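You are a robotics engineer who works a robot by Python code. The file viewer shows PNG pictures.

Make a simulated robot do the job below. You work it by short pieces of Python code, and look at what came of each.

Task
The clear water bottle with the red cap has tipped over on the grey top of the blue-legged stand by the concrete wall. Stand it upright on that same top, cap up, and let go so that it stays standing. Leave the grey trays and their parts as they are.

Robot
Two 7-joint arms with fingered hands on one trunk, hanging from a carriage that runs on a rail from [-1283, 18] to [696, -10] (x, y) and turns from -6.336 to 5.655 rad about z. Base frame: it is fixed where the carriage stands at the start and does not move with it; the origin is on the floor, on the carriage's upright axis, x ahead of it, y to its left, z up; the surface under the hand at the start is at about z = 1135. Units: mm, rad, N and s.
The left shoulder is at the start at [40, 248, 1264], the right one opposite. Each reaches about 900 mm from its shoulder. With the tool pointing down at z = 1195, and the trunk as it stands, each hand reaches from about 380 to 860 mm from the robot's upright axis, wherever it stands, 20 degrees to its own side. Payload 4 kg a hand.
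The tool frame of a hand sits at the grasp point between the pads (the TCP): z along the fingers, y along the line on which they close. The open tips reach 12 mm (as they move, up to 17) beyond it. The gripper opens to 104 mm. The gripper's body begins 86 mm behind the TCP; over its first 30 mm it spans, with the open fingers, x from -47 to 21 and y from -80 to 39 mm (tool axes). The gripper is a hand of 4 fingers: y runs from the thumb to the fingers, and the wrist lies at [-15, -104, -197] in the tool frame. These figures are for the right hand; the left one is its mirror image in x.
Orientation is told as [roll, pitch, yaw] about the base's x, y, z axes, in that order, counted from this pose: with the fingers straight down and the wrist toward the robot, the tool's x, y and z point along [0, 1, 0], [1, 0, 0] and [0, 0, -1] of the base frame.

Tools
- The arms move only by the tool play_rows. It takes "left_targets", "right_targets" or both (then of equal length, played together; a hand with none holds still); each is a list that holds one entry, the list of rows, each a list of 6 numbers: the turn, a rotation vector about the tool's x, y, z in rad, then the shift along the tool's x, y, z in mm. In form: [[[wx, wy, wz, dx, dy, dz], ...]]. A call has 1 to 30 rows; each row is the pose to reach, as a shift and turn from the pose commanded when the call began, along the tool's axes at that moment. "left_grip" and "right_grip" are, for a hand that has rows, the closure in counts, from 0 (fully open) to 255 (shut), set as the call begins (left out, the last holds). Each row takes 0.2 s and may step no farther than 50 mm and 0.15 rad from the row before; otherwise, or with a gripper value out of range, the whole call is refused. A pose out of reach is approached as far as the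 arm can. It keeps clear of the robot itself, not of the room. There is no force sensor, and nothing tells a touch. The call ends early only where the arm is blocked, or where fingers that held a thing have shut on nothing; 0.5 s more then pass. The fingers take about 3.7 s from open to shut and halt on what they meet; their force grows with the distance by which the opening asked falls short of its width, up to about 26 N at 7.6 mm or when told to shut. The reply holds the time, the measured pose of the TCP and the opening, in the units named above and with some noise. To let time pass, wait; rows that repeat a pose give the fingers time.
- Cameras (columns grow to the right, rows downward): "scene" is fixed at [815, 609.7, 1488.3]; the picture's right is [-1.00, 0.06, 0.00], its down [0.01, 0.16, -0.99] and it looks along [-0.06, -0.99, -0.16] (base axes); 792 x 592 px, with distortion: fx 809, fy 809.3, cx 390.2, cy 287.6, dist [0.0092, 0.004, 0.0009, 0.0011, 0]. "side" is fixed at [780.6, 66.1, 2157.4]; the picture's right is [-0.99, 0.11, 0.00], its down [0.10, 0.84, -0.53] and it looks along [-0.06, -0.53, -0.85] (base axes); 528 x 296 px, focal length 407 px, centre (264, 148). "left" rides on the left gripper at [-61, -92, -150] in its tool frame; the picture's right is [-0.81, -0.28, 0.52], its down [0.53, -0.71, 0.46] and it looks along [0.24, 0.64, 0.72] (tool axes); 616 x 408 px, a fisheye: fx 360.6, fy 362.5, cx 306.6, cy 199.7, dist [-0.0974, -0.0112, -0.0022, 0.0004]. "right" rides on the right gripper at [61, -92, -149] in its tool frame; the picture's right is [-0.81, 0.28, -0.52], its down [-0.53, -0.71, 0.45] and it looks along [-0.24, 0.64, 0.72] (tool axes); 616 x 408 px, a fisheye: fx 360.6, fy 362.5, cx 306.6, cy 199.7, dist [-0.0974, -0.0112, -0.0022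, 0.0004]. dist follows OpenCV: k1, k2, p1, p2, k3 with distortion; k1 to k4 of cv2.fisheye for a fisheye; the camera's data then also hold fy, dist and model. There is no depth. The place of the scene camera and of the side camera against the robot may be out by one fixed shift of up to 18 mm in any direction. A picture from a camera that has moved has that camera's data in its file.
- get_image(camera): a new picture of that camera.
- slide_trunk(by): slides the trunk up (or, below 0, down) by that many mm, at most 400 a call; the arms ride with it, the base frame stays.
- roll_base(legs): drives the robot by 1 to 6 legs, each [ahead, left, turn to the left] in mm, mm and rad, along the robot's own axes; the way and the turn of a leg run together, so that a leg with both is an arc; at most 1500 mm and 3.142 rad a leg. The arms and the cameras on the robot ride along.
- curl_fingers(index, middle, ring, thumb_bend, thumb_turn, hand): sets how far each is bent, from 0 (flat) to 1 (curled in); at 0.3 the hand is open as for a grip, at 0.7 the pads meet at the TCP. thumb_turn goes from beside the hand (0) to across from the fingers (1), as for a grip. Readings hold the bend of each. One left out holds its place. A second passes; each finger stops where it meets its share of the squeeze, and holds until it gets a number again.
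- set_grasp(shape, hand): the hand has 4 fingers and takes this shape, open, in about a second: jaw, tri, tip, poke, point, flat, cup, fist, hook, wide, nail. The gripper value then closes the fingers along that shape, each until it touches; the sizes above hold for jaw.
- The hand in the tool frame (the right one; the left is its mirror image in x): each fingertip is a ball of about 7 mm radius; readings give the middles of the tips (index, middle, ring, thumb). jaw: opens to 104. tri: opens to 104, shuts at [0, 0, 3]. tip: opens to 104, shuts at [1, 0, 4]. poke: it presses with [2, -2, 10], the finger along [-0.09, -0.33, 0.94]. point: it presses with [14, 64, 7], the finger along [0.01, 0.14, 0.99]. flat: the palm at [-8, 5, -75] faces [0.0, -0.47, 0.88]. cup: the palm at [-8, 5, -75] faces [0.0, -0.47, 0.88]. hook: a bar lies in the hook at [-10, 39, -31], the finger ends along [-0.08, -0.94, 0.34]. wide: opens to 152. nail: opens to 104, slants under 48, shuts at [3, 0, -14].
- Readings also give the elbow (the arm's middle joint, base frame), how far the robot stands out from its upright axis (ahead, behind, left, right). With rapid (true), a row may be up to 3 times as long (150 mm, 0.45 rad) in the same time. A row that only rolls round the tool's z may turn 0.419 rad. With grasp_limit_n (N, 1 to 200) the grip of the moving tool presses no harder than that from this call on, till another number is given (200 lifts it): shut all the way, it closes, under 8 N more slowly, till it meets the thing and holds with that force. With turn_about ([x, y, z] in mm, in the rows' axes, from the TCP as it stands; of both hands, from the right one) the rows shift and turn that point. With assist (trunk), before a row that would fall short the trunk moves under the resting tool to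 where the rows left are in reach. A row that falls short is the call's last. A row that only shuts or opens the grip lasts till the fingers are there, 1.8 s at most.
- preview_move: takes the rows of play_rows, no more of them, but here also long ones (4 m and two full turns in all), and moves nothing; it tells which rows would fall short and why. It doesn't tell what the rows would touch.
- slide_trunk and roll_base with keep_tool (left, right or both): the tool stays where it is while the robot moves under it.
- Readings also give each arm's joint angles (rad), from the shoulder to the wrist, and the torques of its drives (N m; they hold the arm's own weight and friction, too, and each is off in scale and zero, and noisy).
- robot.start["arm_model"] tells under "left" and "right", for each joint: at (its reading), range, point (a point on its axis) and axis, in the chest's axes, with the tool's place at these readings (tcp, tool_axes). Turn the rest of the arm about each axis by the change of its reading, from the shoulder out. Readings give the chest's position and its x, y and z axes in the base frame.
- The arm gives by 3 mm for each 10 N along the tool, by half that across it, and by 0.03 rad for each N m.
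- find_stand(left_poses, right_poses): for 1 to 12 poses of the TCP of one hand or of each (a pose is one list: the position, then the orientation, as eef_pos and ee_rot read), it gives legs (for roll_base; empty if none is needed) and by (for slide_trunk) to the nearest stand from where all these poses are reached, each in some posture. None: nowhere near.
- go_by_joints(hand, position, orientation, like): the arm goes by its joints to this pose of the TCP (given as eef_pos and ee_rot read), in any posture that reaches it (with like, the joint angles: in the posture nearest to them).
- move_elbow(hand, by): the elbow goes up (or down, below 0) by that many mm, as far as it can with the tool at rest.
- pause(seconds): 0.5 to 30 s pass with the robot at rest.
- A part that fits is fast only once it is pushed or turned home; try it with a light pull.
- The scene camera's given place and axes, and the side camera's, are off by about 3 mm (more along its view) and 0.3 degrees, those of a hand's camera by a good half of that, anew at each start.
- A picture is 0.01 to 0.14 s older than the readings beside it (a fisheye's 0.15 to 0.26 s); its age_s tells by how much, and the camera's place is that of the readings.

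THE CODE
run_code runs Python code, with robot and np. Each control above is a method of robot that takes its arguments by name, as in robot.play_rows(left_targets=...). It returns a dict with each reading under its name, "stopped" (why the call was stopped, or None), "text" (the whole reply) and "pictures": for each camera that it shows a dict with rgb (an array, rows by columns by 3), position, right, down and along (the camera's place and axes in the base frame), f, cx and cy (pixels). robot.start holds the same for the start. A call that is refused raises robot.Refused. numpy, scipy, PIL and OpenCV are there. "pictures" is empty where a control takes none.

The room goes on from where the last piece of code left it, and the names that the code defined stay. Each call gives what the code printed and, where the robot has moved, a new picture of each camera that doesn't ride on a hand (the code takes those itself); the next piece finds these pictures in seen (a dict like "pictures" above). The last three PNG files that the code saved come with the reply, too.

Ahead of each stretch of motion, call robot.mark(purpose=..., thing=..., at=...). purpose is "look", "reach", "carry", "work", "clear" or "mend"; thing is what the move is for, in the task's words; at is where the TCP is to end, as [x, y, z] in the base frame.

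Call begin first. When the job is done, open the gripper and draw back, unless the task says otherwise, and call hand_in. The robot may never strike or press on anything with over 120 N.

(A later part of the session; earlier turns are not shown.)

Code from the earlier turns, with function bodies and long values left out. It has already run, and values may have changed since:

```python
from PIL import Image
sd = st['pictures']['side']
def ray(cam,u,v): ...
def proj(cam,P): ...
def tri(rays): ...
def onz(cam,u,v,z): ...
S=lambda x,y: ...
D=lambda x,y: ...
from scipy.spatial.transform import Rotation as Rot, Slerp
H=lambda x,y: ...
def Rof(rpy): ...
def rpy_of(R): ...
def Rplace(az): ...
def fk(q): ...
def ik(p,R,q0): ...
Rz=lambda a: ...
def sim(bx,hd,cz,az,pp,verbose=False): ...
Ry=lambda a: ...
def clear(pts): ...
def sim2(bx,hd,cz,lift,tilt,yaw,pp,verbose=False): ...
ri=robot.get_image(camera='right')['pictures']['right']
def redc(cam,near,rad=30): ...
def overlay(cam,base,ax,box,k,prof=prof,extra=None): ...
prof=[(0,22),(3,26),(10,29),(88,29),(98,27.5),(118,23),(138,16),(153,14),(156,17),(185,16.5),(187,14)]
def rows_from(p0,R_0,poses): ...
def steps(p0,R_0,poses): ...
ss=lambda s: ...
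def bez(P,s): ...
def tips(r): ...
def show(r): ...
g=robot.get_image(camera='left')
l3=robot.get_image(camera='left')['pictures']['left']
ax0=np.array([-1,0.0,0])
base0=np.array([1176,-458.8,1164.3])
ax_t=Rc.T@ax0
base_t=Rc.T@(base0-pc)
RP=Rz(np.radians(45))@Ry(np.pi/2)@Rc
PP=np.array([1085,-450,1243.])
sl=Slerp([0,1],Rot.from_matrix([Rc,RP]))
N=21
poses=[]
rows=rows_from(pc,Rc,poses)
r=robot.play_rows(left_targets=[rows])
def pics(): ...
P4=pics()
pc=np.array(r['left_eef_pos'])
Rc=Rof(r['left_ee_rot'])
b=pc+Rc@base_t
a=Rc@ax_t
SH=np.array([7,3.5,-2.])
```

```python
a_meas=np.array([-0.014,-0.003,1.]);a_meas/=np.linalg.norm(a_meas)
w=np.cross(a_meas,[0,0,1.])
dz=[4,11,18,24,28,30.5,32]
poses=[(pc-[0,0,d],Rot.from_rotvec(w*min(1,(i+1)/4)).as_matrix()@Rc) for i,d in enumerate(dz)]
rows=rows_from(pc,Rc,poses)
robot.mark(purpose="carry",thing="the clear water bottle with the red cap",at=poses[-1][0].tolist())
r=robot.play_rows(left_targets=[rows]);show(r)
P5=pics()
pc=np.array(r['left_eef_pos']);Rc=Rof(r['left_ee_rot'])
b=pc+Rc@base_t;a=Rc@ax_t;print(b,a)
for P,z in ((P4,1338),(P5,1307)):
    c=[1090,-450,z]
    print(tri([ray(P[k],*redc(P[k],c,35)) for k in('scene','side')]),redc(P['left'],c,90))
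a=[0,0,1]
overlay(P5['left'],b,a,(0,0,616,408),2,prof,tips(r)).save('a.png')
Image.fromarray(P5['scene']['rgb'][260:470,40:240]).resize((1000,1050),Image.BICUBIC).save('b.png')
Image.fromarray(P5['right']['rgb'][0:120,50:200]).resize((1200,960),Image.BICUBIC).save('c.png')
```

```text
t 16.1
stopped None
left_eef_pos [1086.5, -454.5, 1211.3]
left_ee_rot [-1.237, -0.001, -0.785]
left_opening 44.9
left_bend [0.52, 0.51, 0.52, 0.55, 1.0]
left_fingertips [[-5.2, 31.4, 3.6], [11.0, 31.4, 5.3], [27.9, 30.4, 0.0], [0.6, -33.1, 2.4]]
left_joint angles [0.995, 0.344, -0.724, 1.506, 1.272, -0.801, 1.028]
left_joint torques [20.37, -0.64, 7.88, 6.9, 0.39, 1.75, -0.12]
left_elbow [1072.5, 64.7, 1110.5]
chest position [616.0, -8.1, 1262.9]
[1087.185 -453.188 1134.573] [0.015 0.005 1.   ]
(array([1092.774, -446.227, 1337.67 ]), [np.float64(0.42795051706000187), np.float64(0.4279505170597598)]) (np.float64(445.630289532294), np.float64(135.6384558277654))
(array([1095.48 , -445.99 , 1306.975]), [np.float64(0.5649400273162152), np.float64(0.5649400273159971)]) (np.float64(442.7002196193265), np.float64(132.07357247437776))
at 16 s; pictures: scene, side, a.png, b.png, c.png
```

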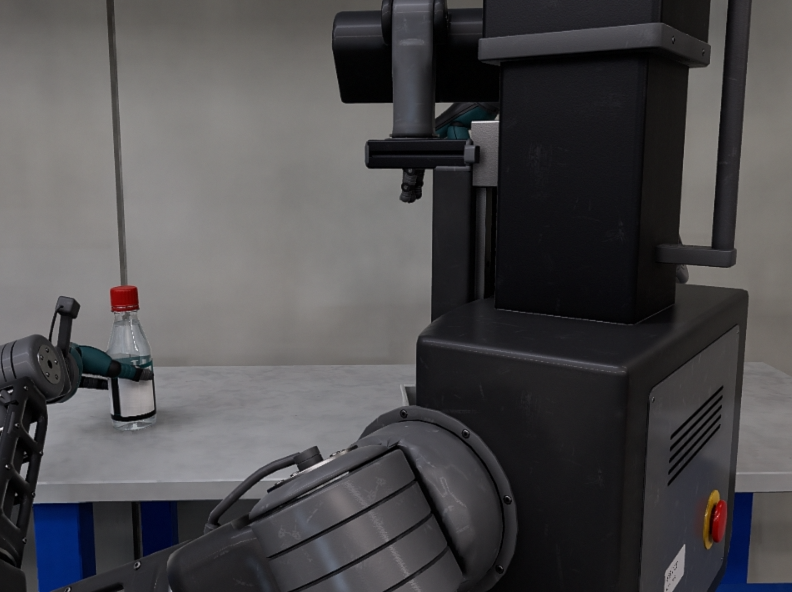

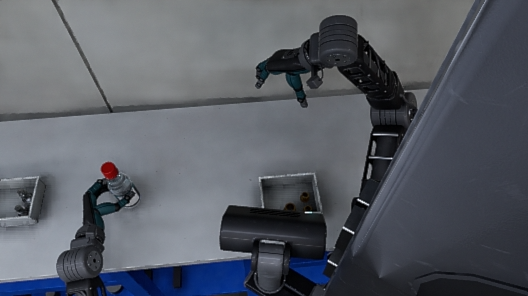

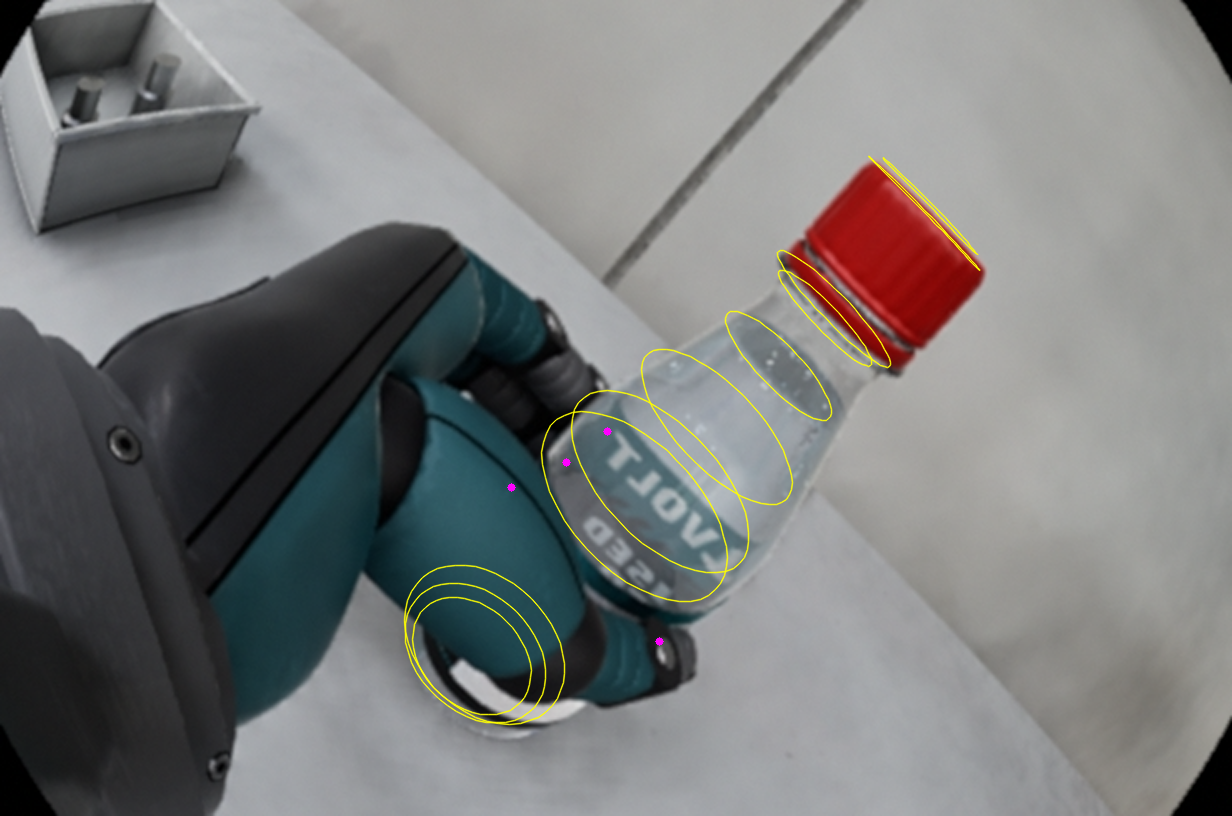

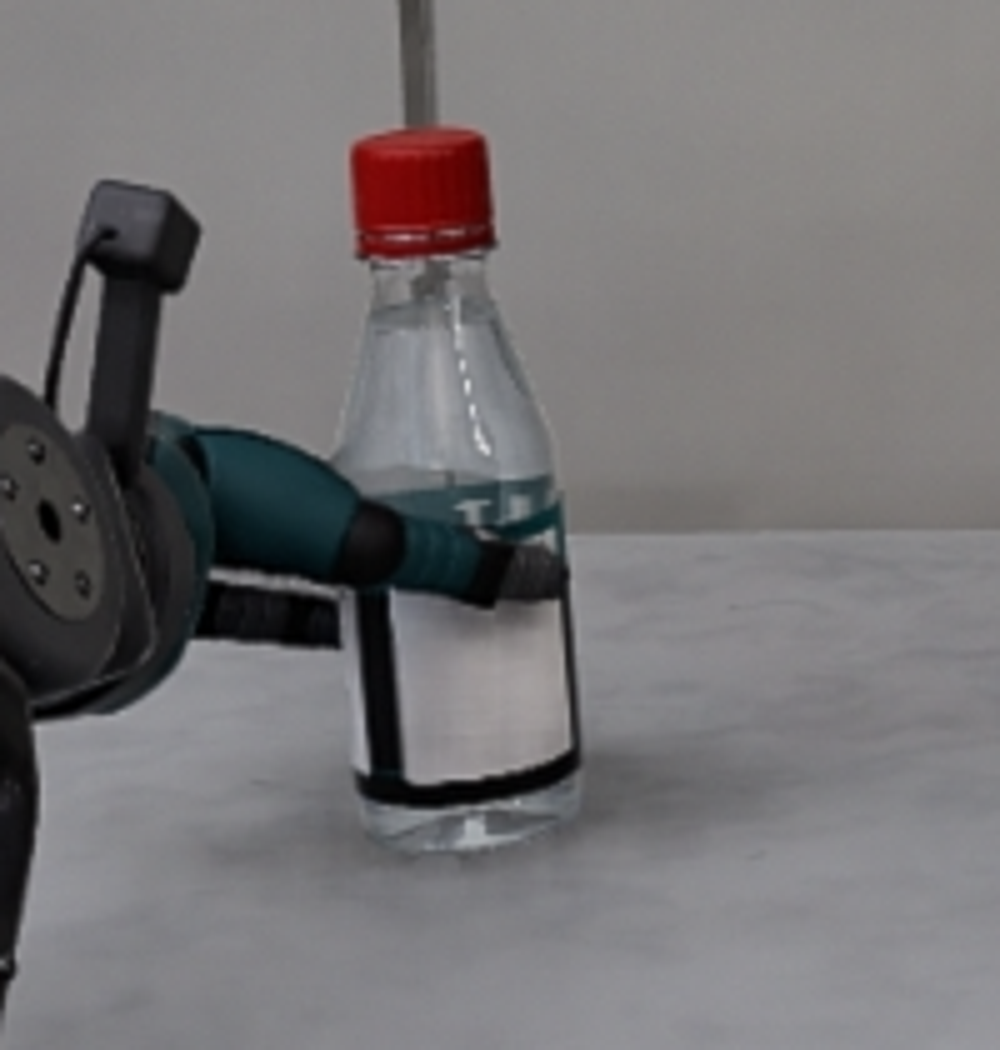

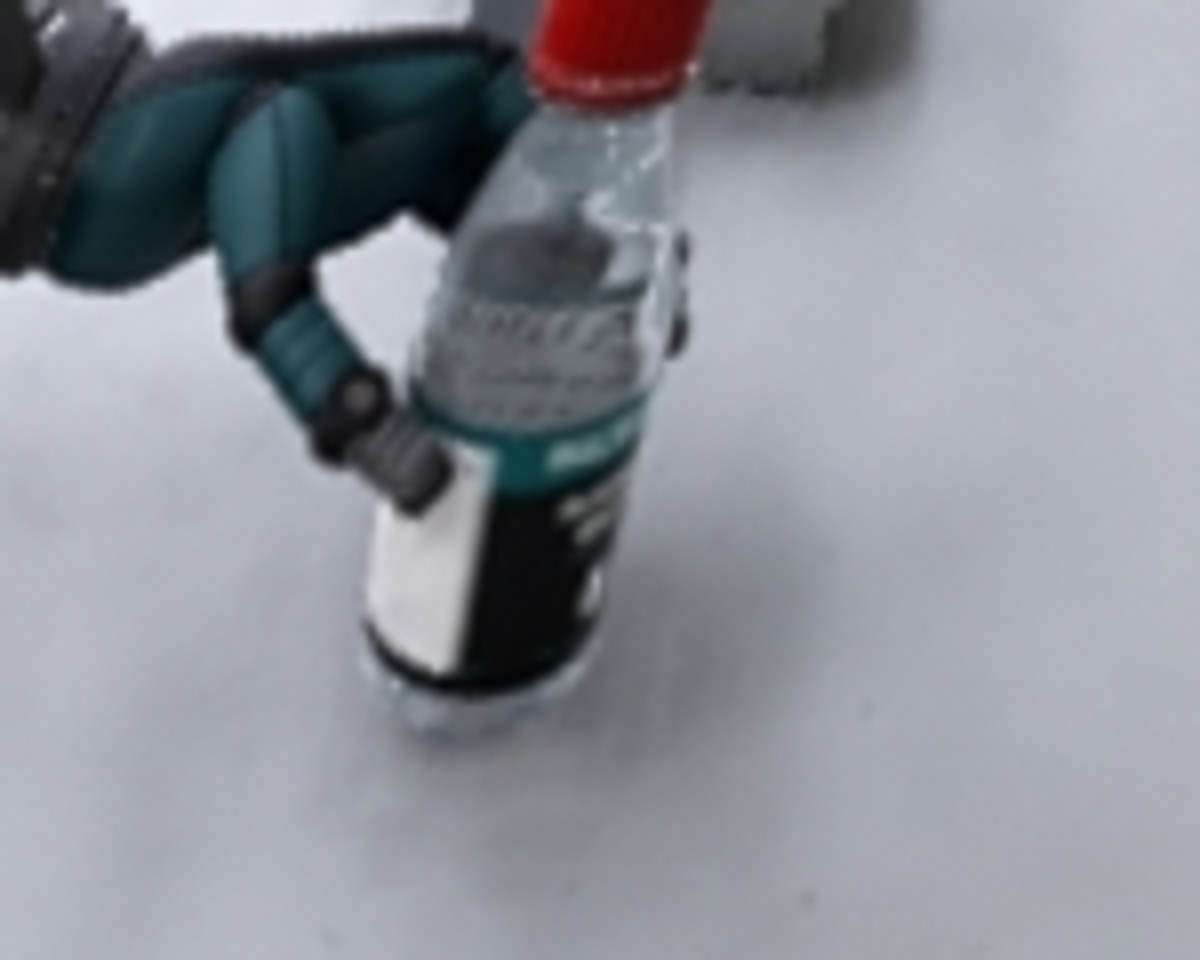

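```python
robot.mark(purpose="clear",thing="the clear water bottle with the red cap",at=pc.tolist())
r=robot.play_rows(left_targets=[[[0,0,0,0,0,0]]],left_grip=0);show(r)
P6=pics();c=[1090,-450,1307]
print(tri([ray(P6[k],*redc(P6[k],c,35)) for k in('scene','side')]))
Image.fromarray(P6['left']['rgb']).resize((1232,816),Image.BICUBIC).save('a.png')
Image.fromarray(P6['scene']['rgb'][260:470,40:240]).resize((1000,1050),Image.BICUBIC).save('b.png')
Image.fromarray(P6['right']['rgb'][0:120,50:200]).resize((1200,960),Image.BICUBIC).save('c.png')
```

```text
t 17.8
stopped None
left_eef_pos [1086.7, -454.4, 1211.3]
left_ee_rot [-1.235, -0.001, -0.785]
left_opening 97.8
left_bend [0.31, 0.3, 0.3, 0.34, 0.97]
left_fingertips [[-6.4, 56.8, 2.7], [10.5, 58.6, 3.6], [28.0, 59.7, 1.2], [-0.3, -60.1, 0.9]]
left_joint angles [0.993, 0.344, -0.724, 1.508, 1.272, -0.801, 1.03]
left_joint torques [18.9, -0.5, 6.64, 5.86, 0.23, 1.13, -0.21]
left_elbow [1072.5, 64.7, 1110.5]
chest position [616.2, -8.3, 1262.9]
(array([1090.588, -449.163, 1305.201]), [np.float64(0.22287930890640736), np.float64(0.2228793089063563)])
at 18 s; pictures: scene, side, a.png, b.png, c.png
```

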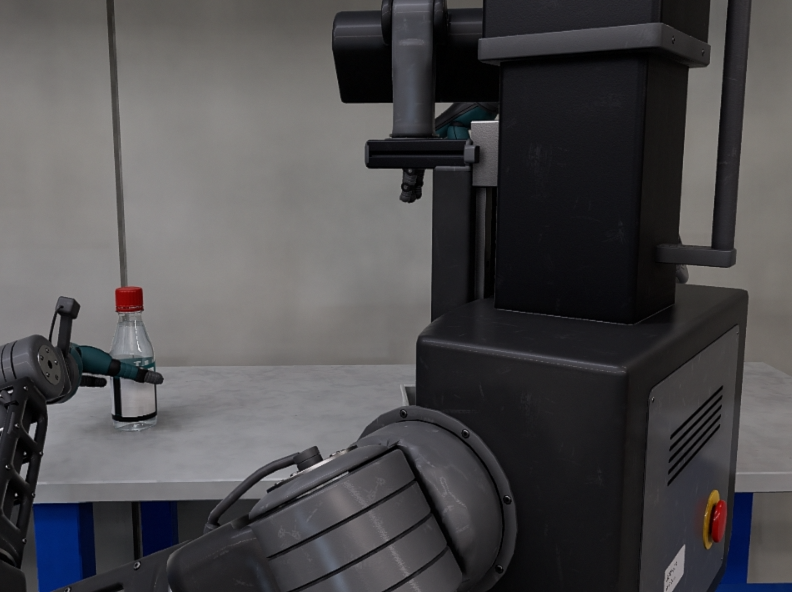

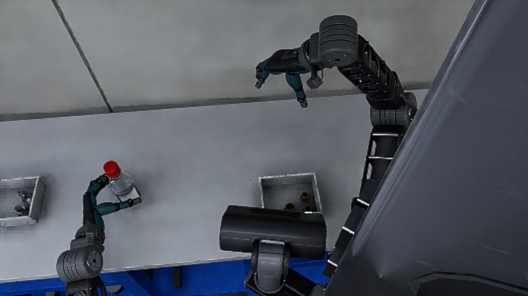

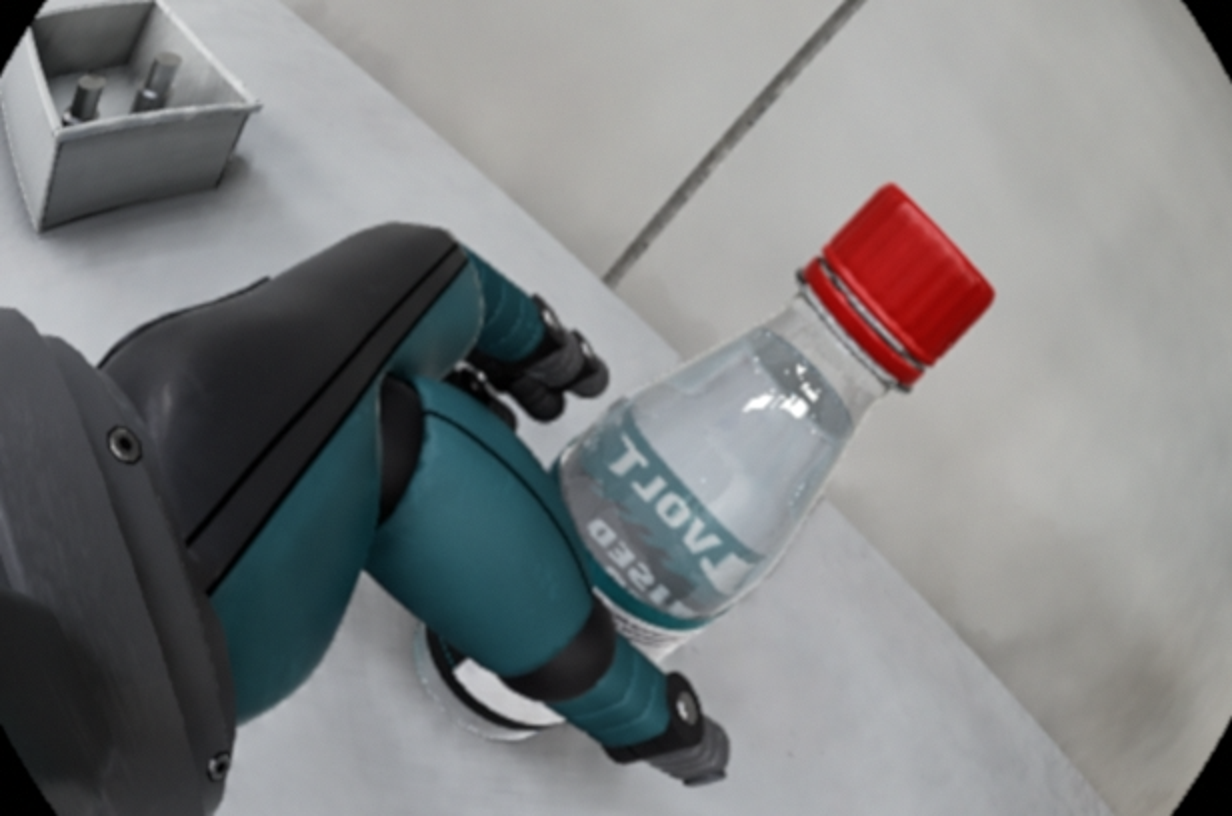

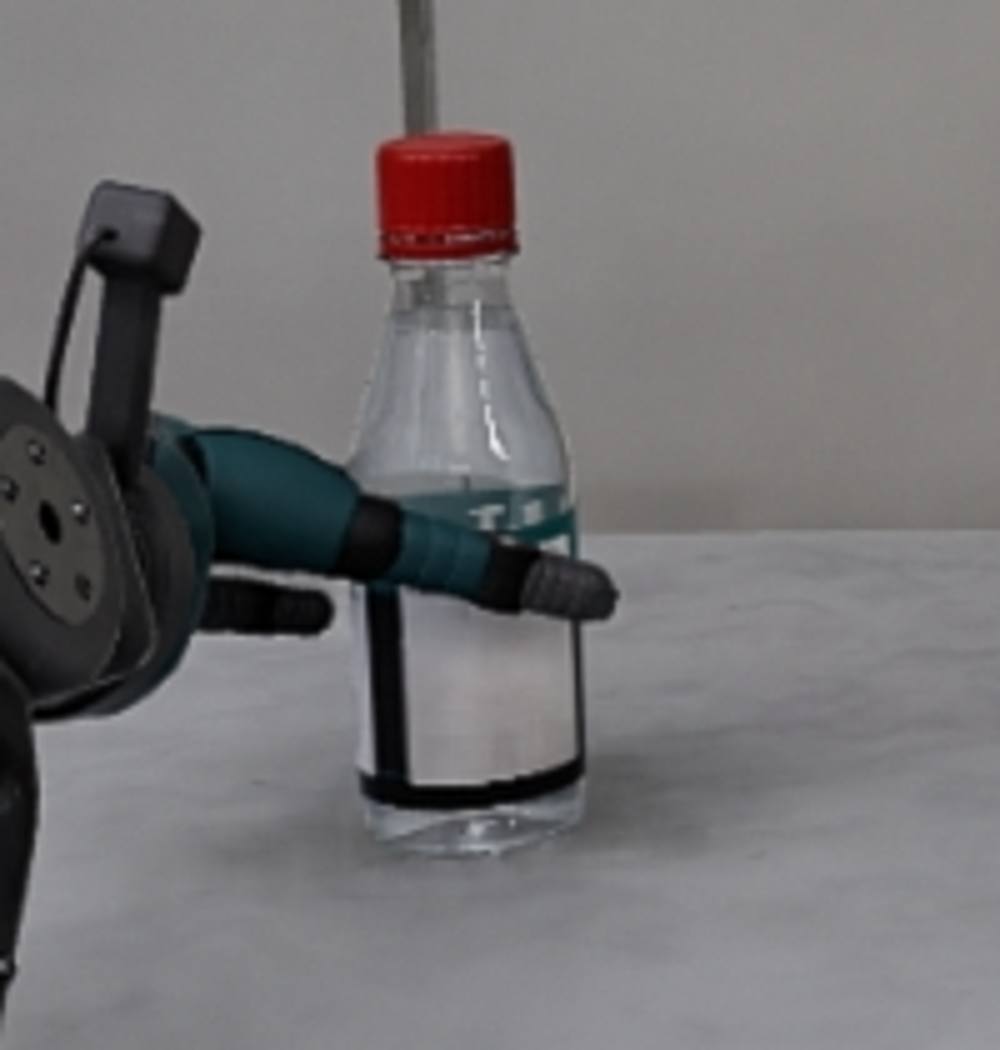

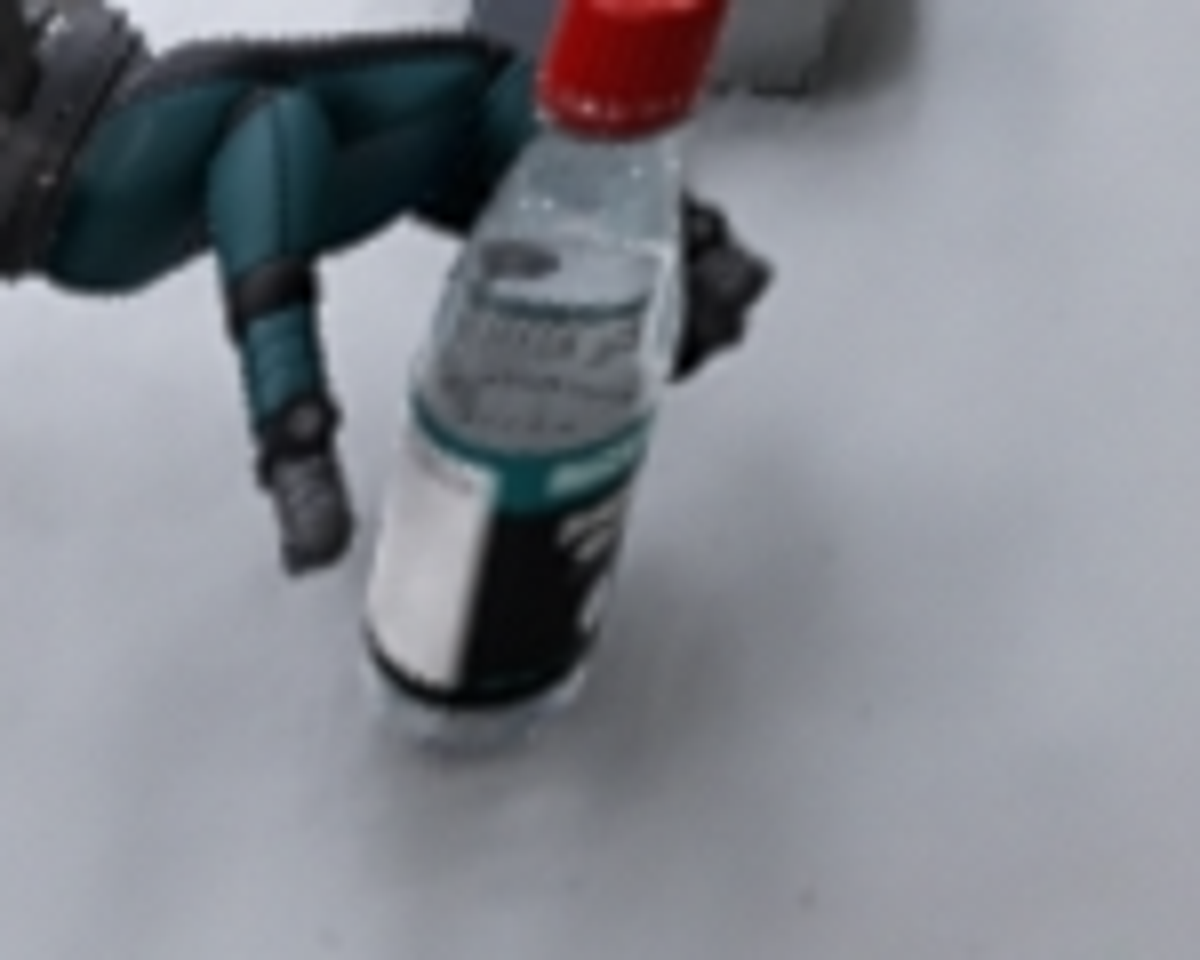

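```python
pc=np.array(r['left_eef_pos']);Rc=Rof(r['left_ee_rot']);N=10
poses=[(pc-Rc[:,2]*170*ss(i/N)+np.array([0,0,40])*ss(i/N)**2,Rc) for i in range(1,N+1)]
rows=rows_from(pc,Rc,poses)
pv=robot.preview_move(left_targets=[rows])['text'];print(pv)
if pv.startswith('every row'):
    robot.mark(purpose="clear",thing="the clear water bottle with the red cap",at=poses[-1][0].tolist())
    r=robot.play_rows(left_targets=[rows]);show(r)
    P7=pics()
    print(tri([ray(P7[k],*redc(P7[k],c,35)) for k in('scene','side')]))
    Image.fromarray(P7['left']['rgb']).resize((1232,816),Image.BICUBIC).save('a.png')
    Image.fromarray(np.hstack([ri['rgb'][:,:308],P7['right']['rgb'][:,:308]])).resize((1232,816),Image.BICUBIC).save('b.png')
    Image.fromarray(np.vstack([sd['rgb'][140:240,:340],P7['side']['rgb'][140:240,:340]])).resize((1360,800),Image.BICUBIC).save('c.png')
```

```text
every row is in reach
left fingertips at the last pose, as now bent (base frame): [[1235.0, -383.0, 1312.0], [1240.0, -381.0, 1296.0], [1247.0, -376.0, 1281.0], [1155.0, -298.0, 1308.0]]
t 22.3
stopped None
left_eef_pos [1199.0, -338.5, 1308.5]
left_ee_rot [-1.235, -0.001, -0.785]
left_opening 97.8
left_bend [0.31, 0.3, 0.3, 0.34, 0.97]
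left_fingertips [[-6.4, 56.8, 2.7], [10.5, 58.6, 3.6], [28.0, 59.7, 1.2], [-0.3, -60.1, 0.9]]
left_joint angles [1.122, 0.543, -0.527, 1.415, 1.587, -1.059, 0.841]
left_joint torques [19.31, 1.83, 6.33, 4.86, 0.47, 1.06, -0.27]
left_elbow [1107.0, 118.7, 1161.3]
chest position [615.4, -9.0, 1262.8]
(array([1090.525, -450.078, 1304.989]), [np.float64(0.49040278280792704), np.float64(0.49040278280745114)])
at 22 s; pictures: scene, side, a.png, b.png, c.png
```

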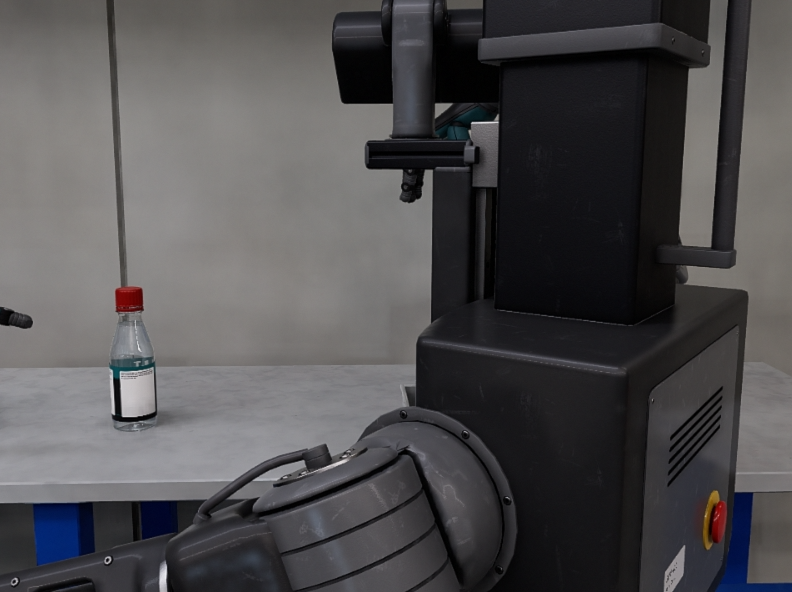

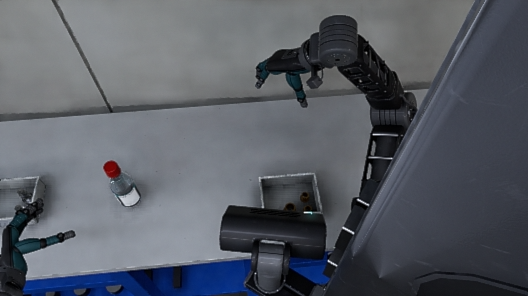

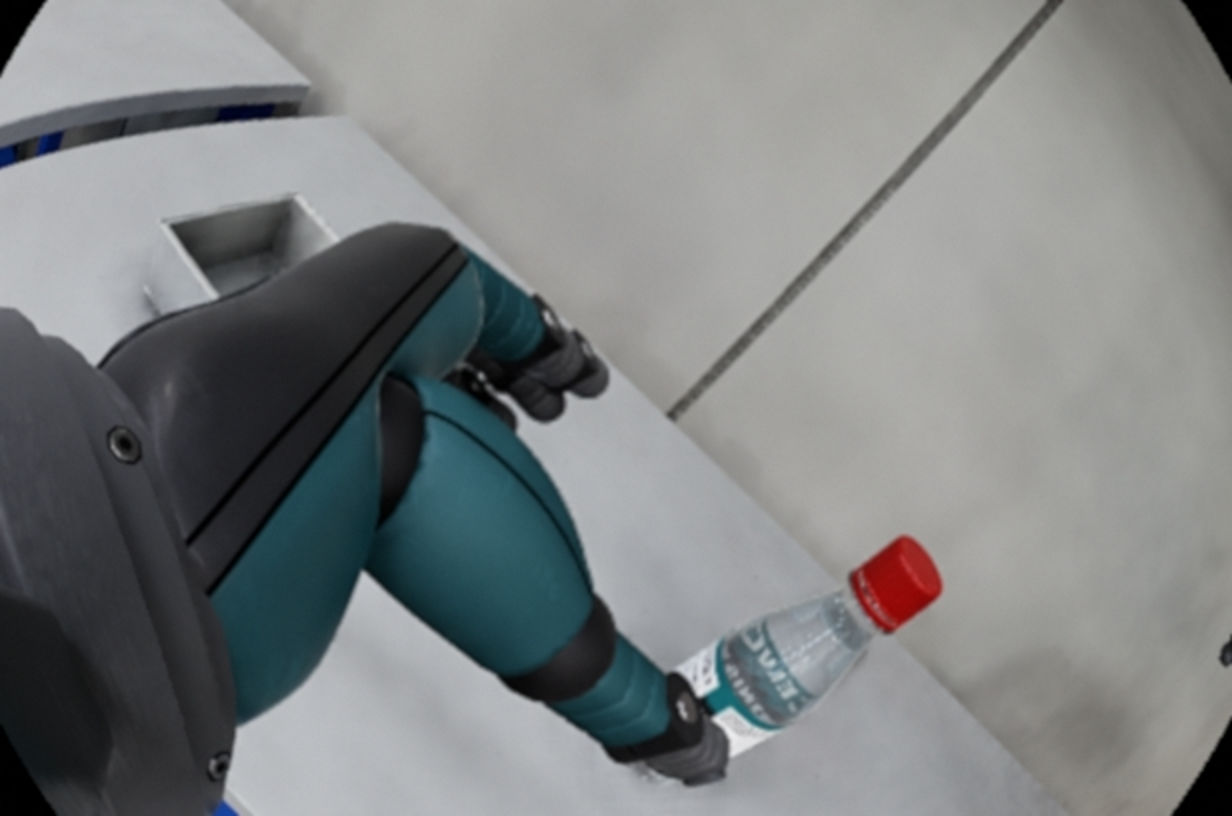

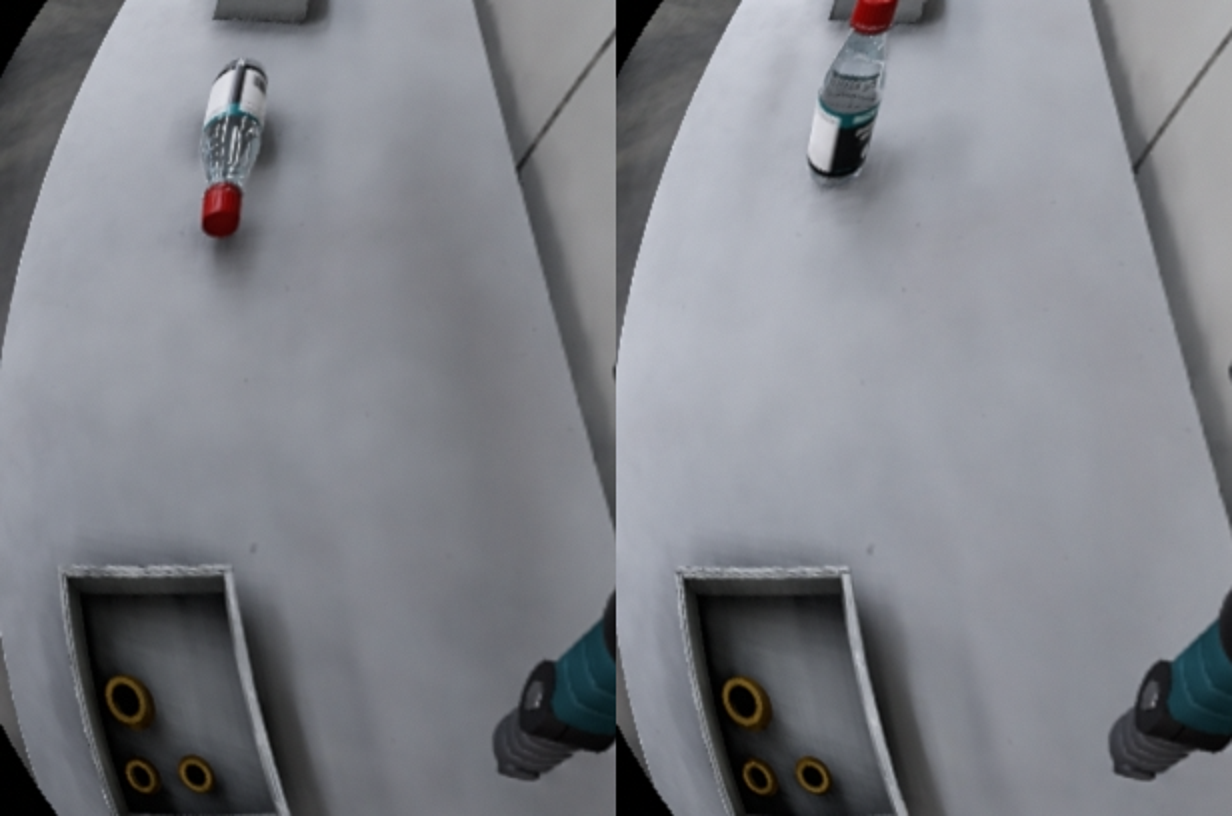

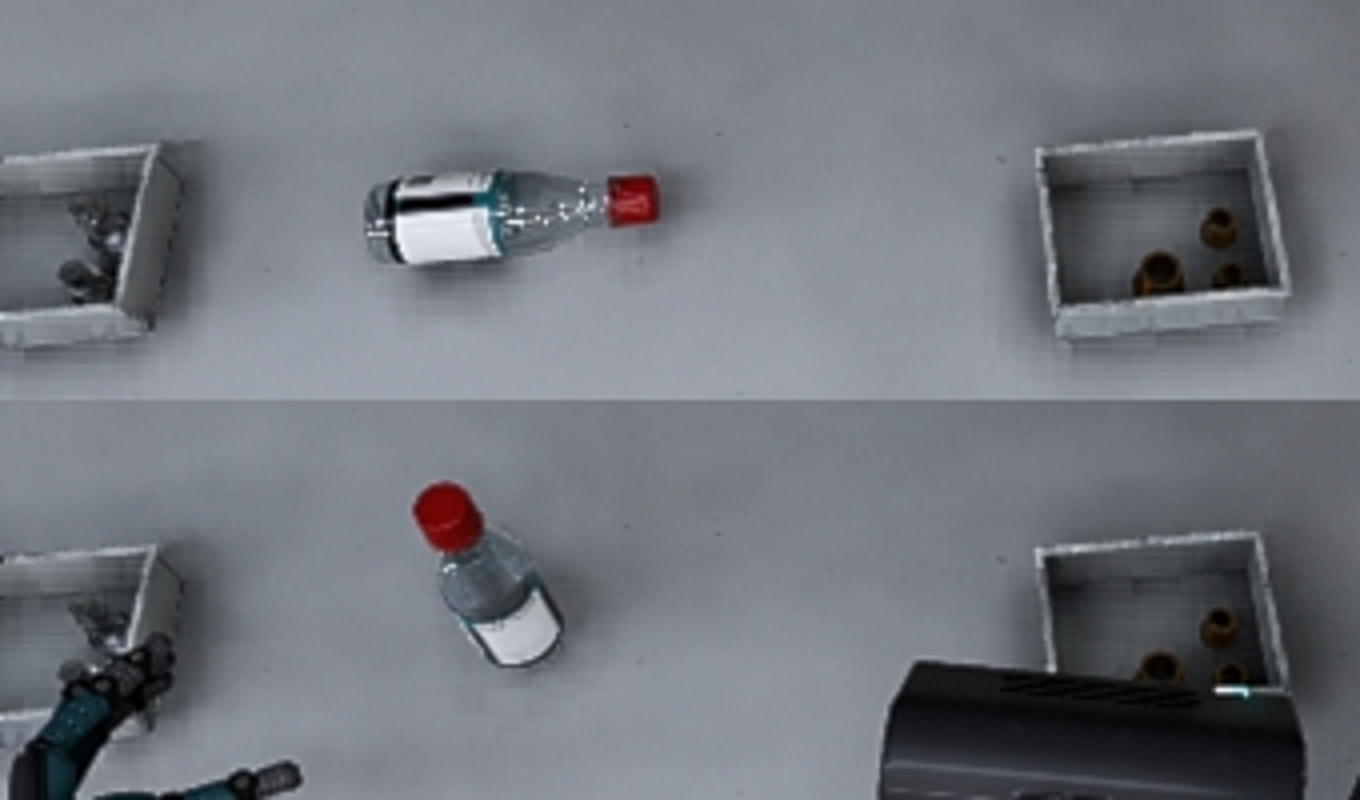

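Request:
hand_in()

```text
Handed in.
```

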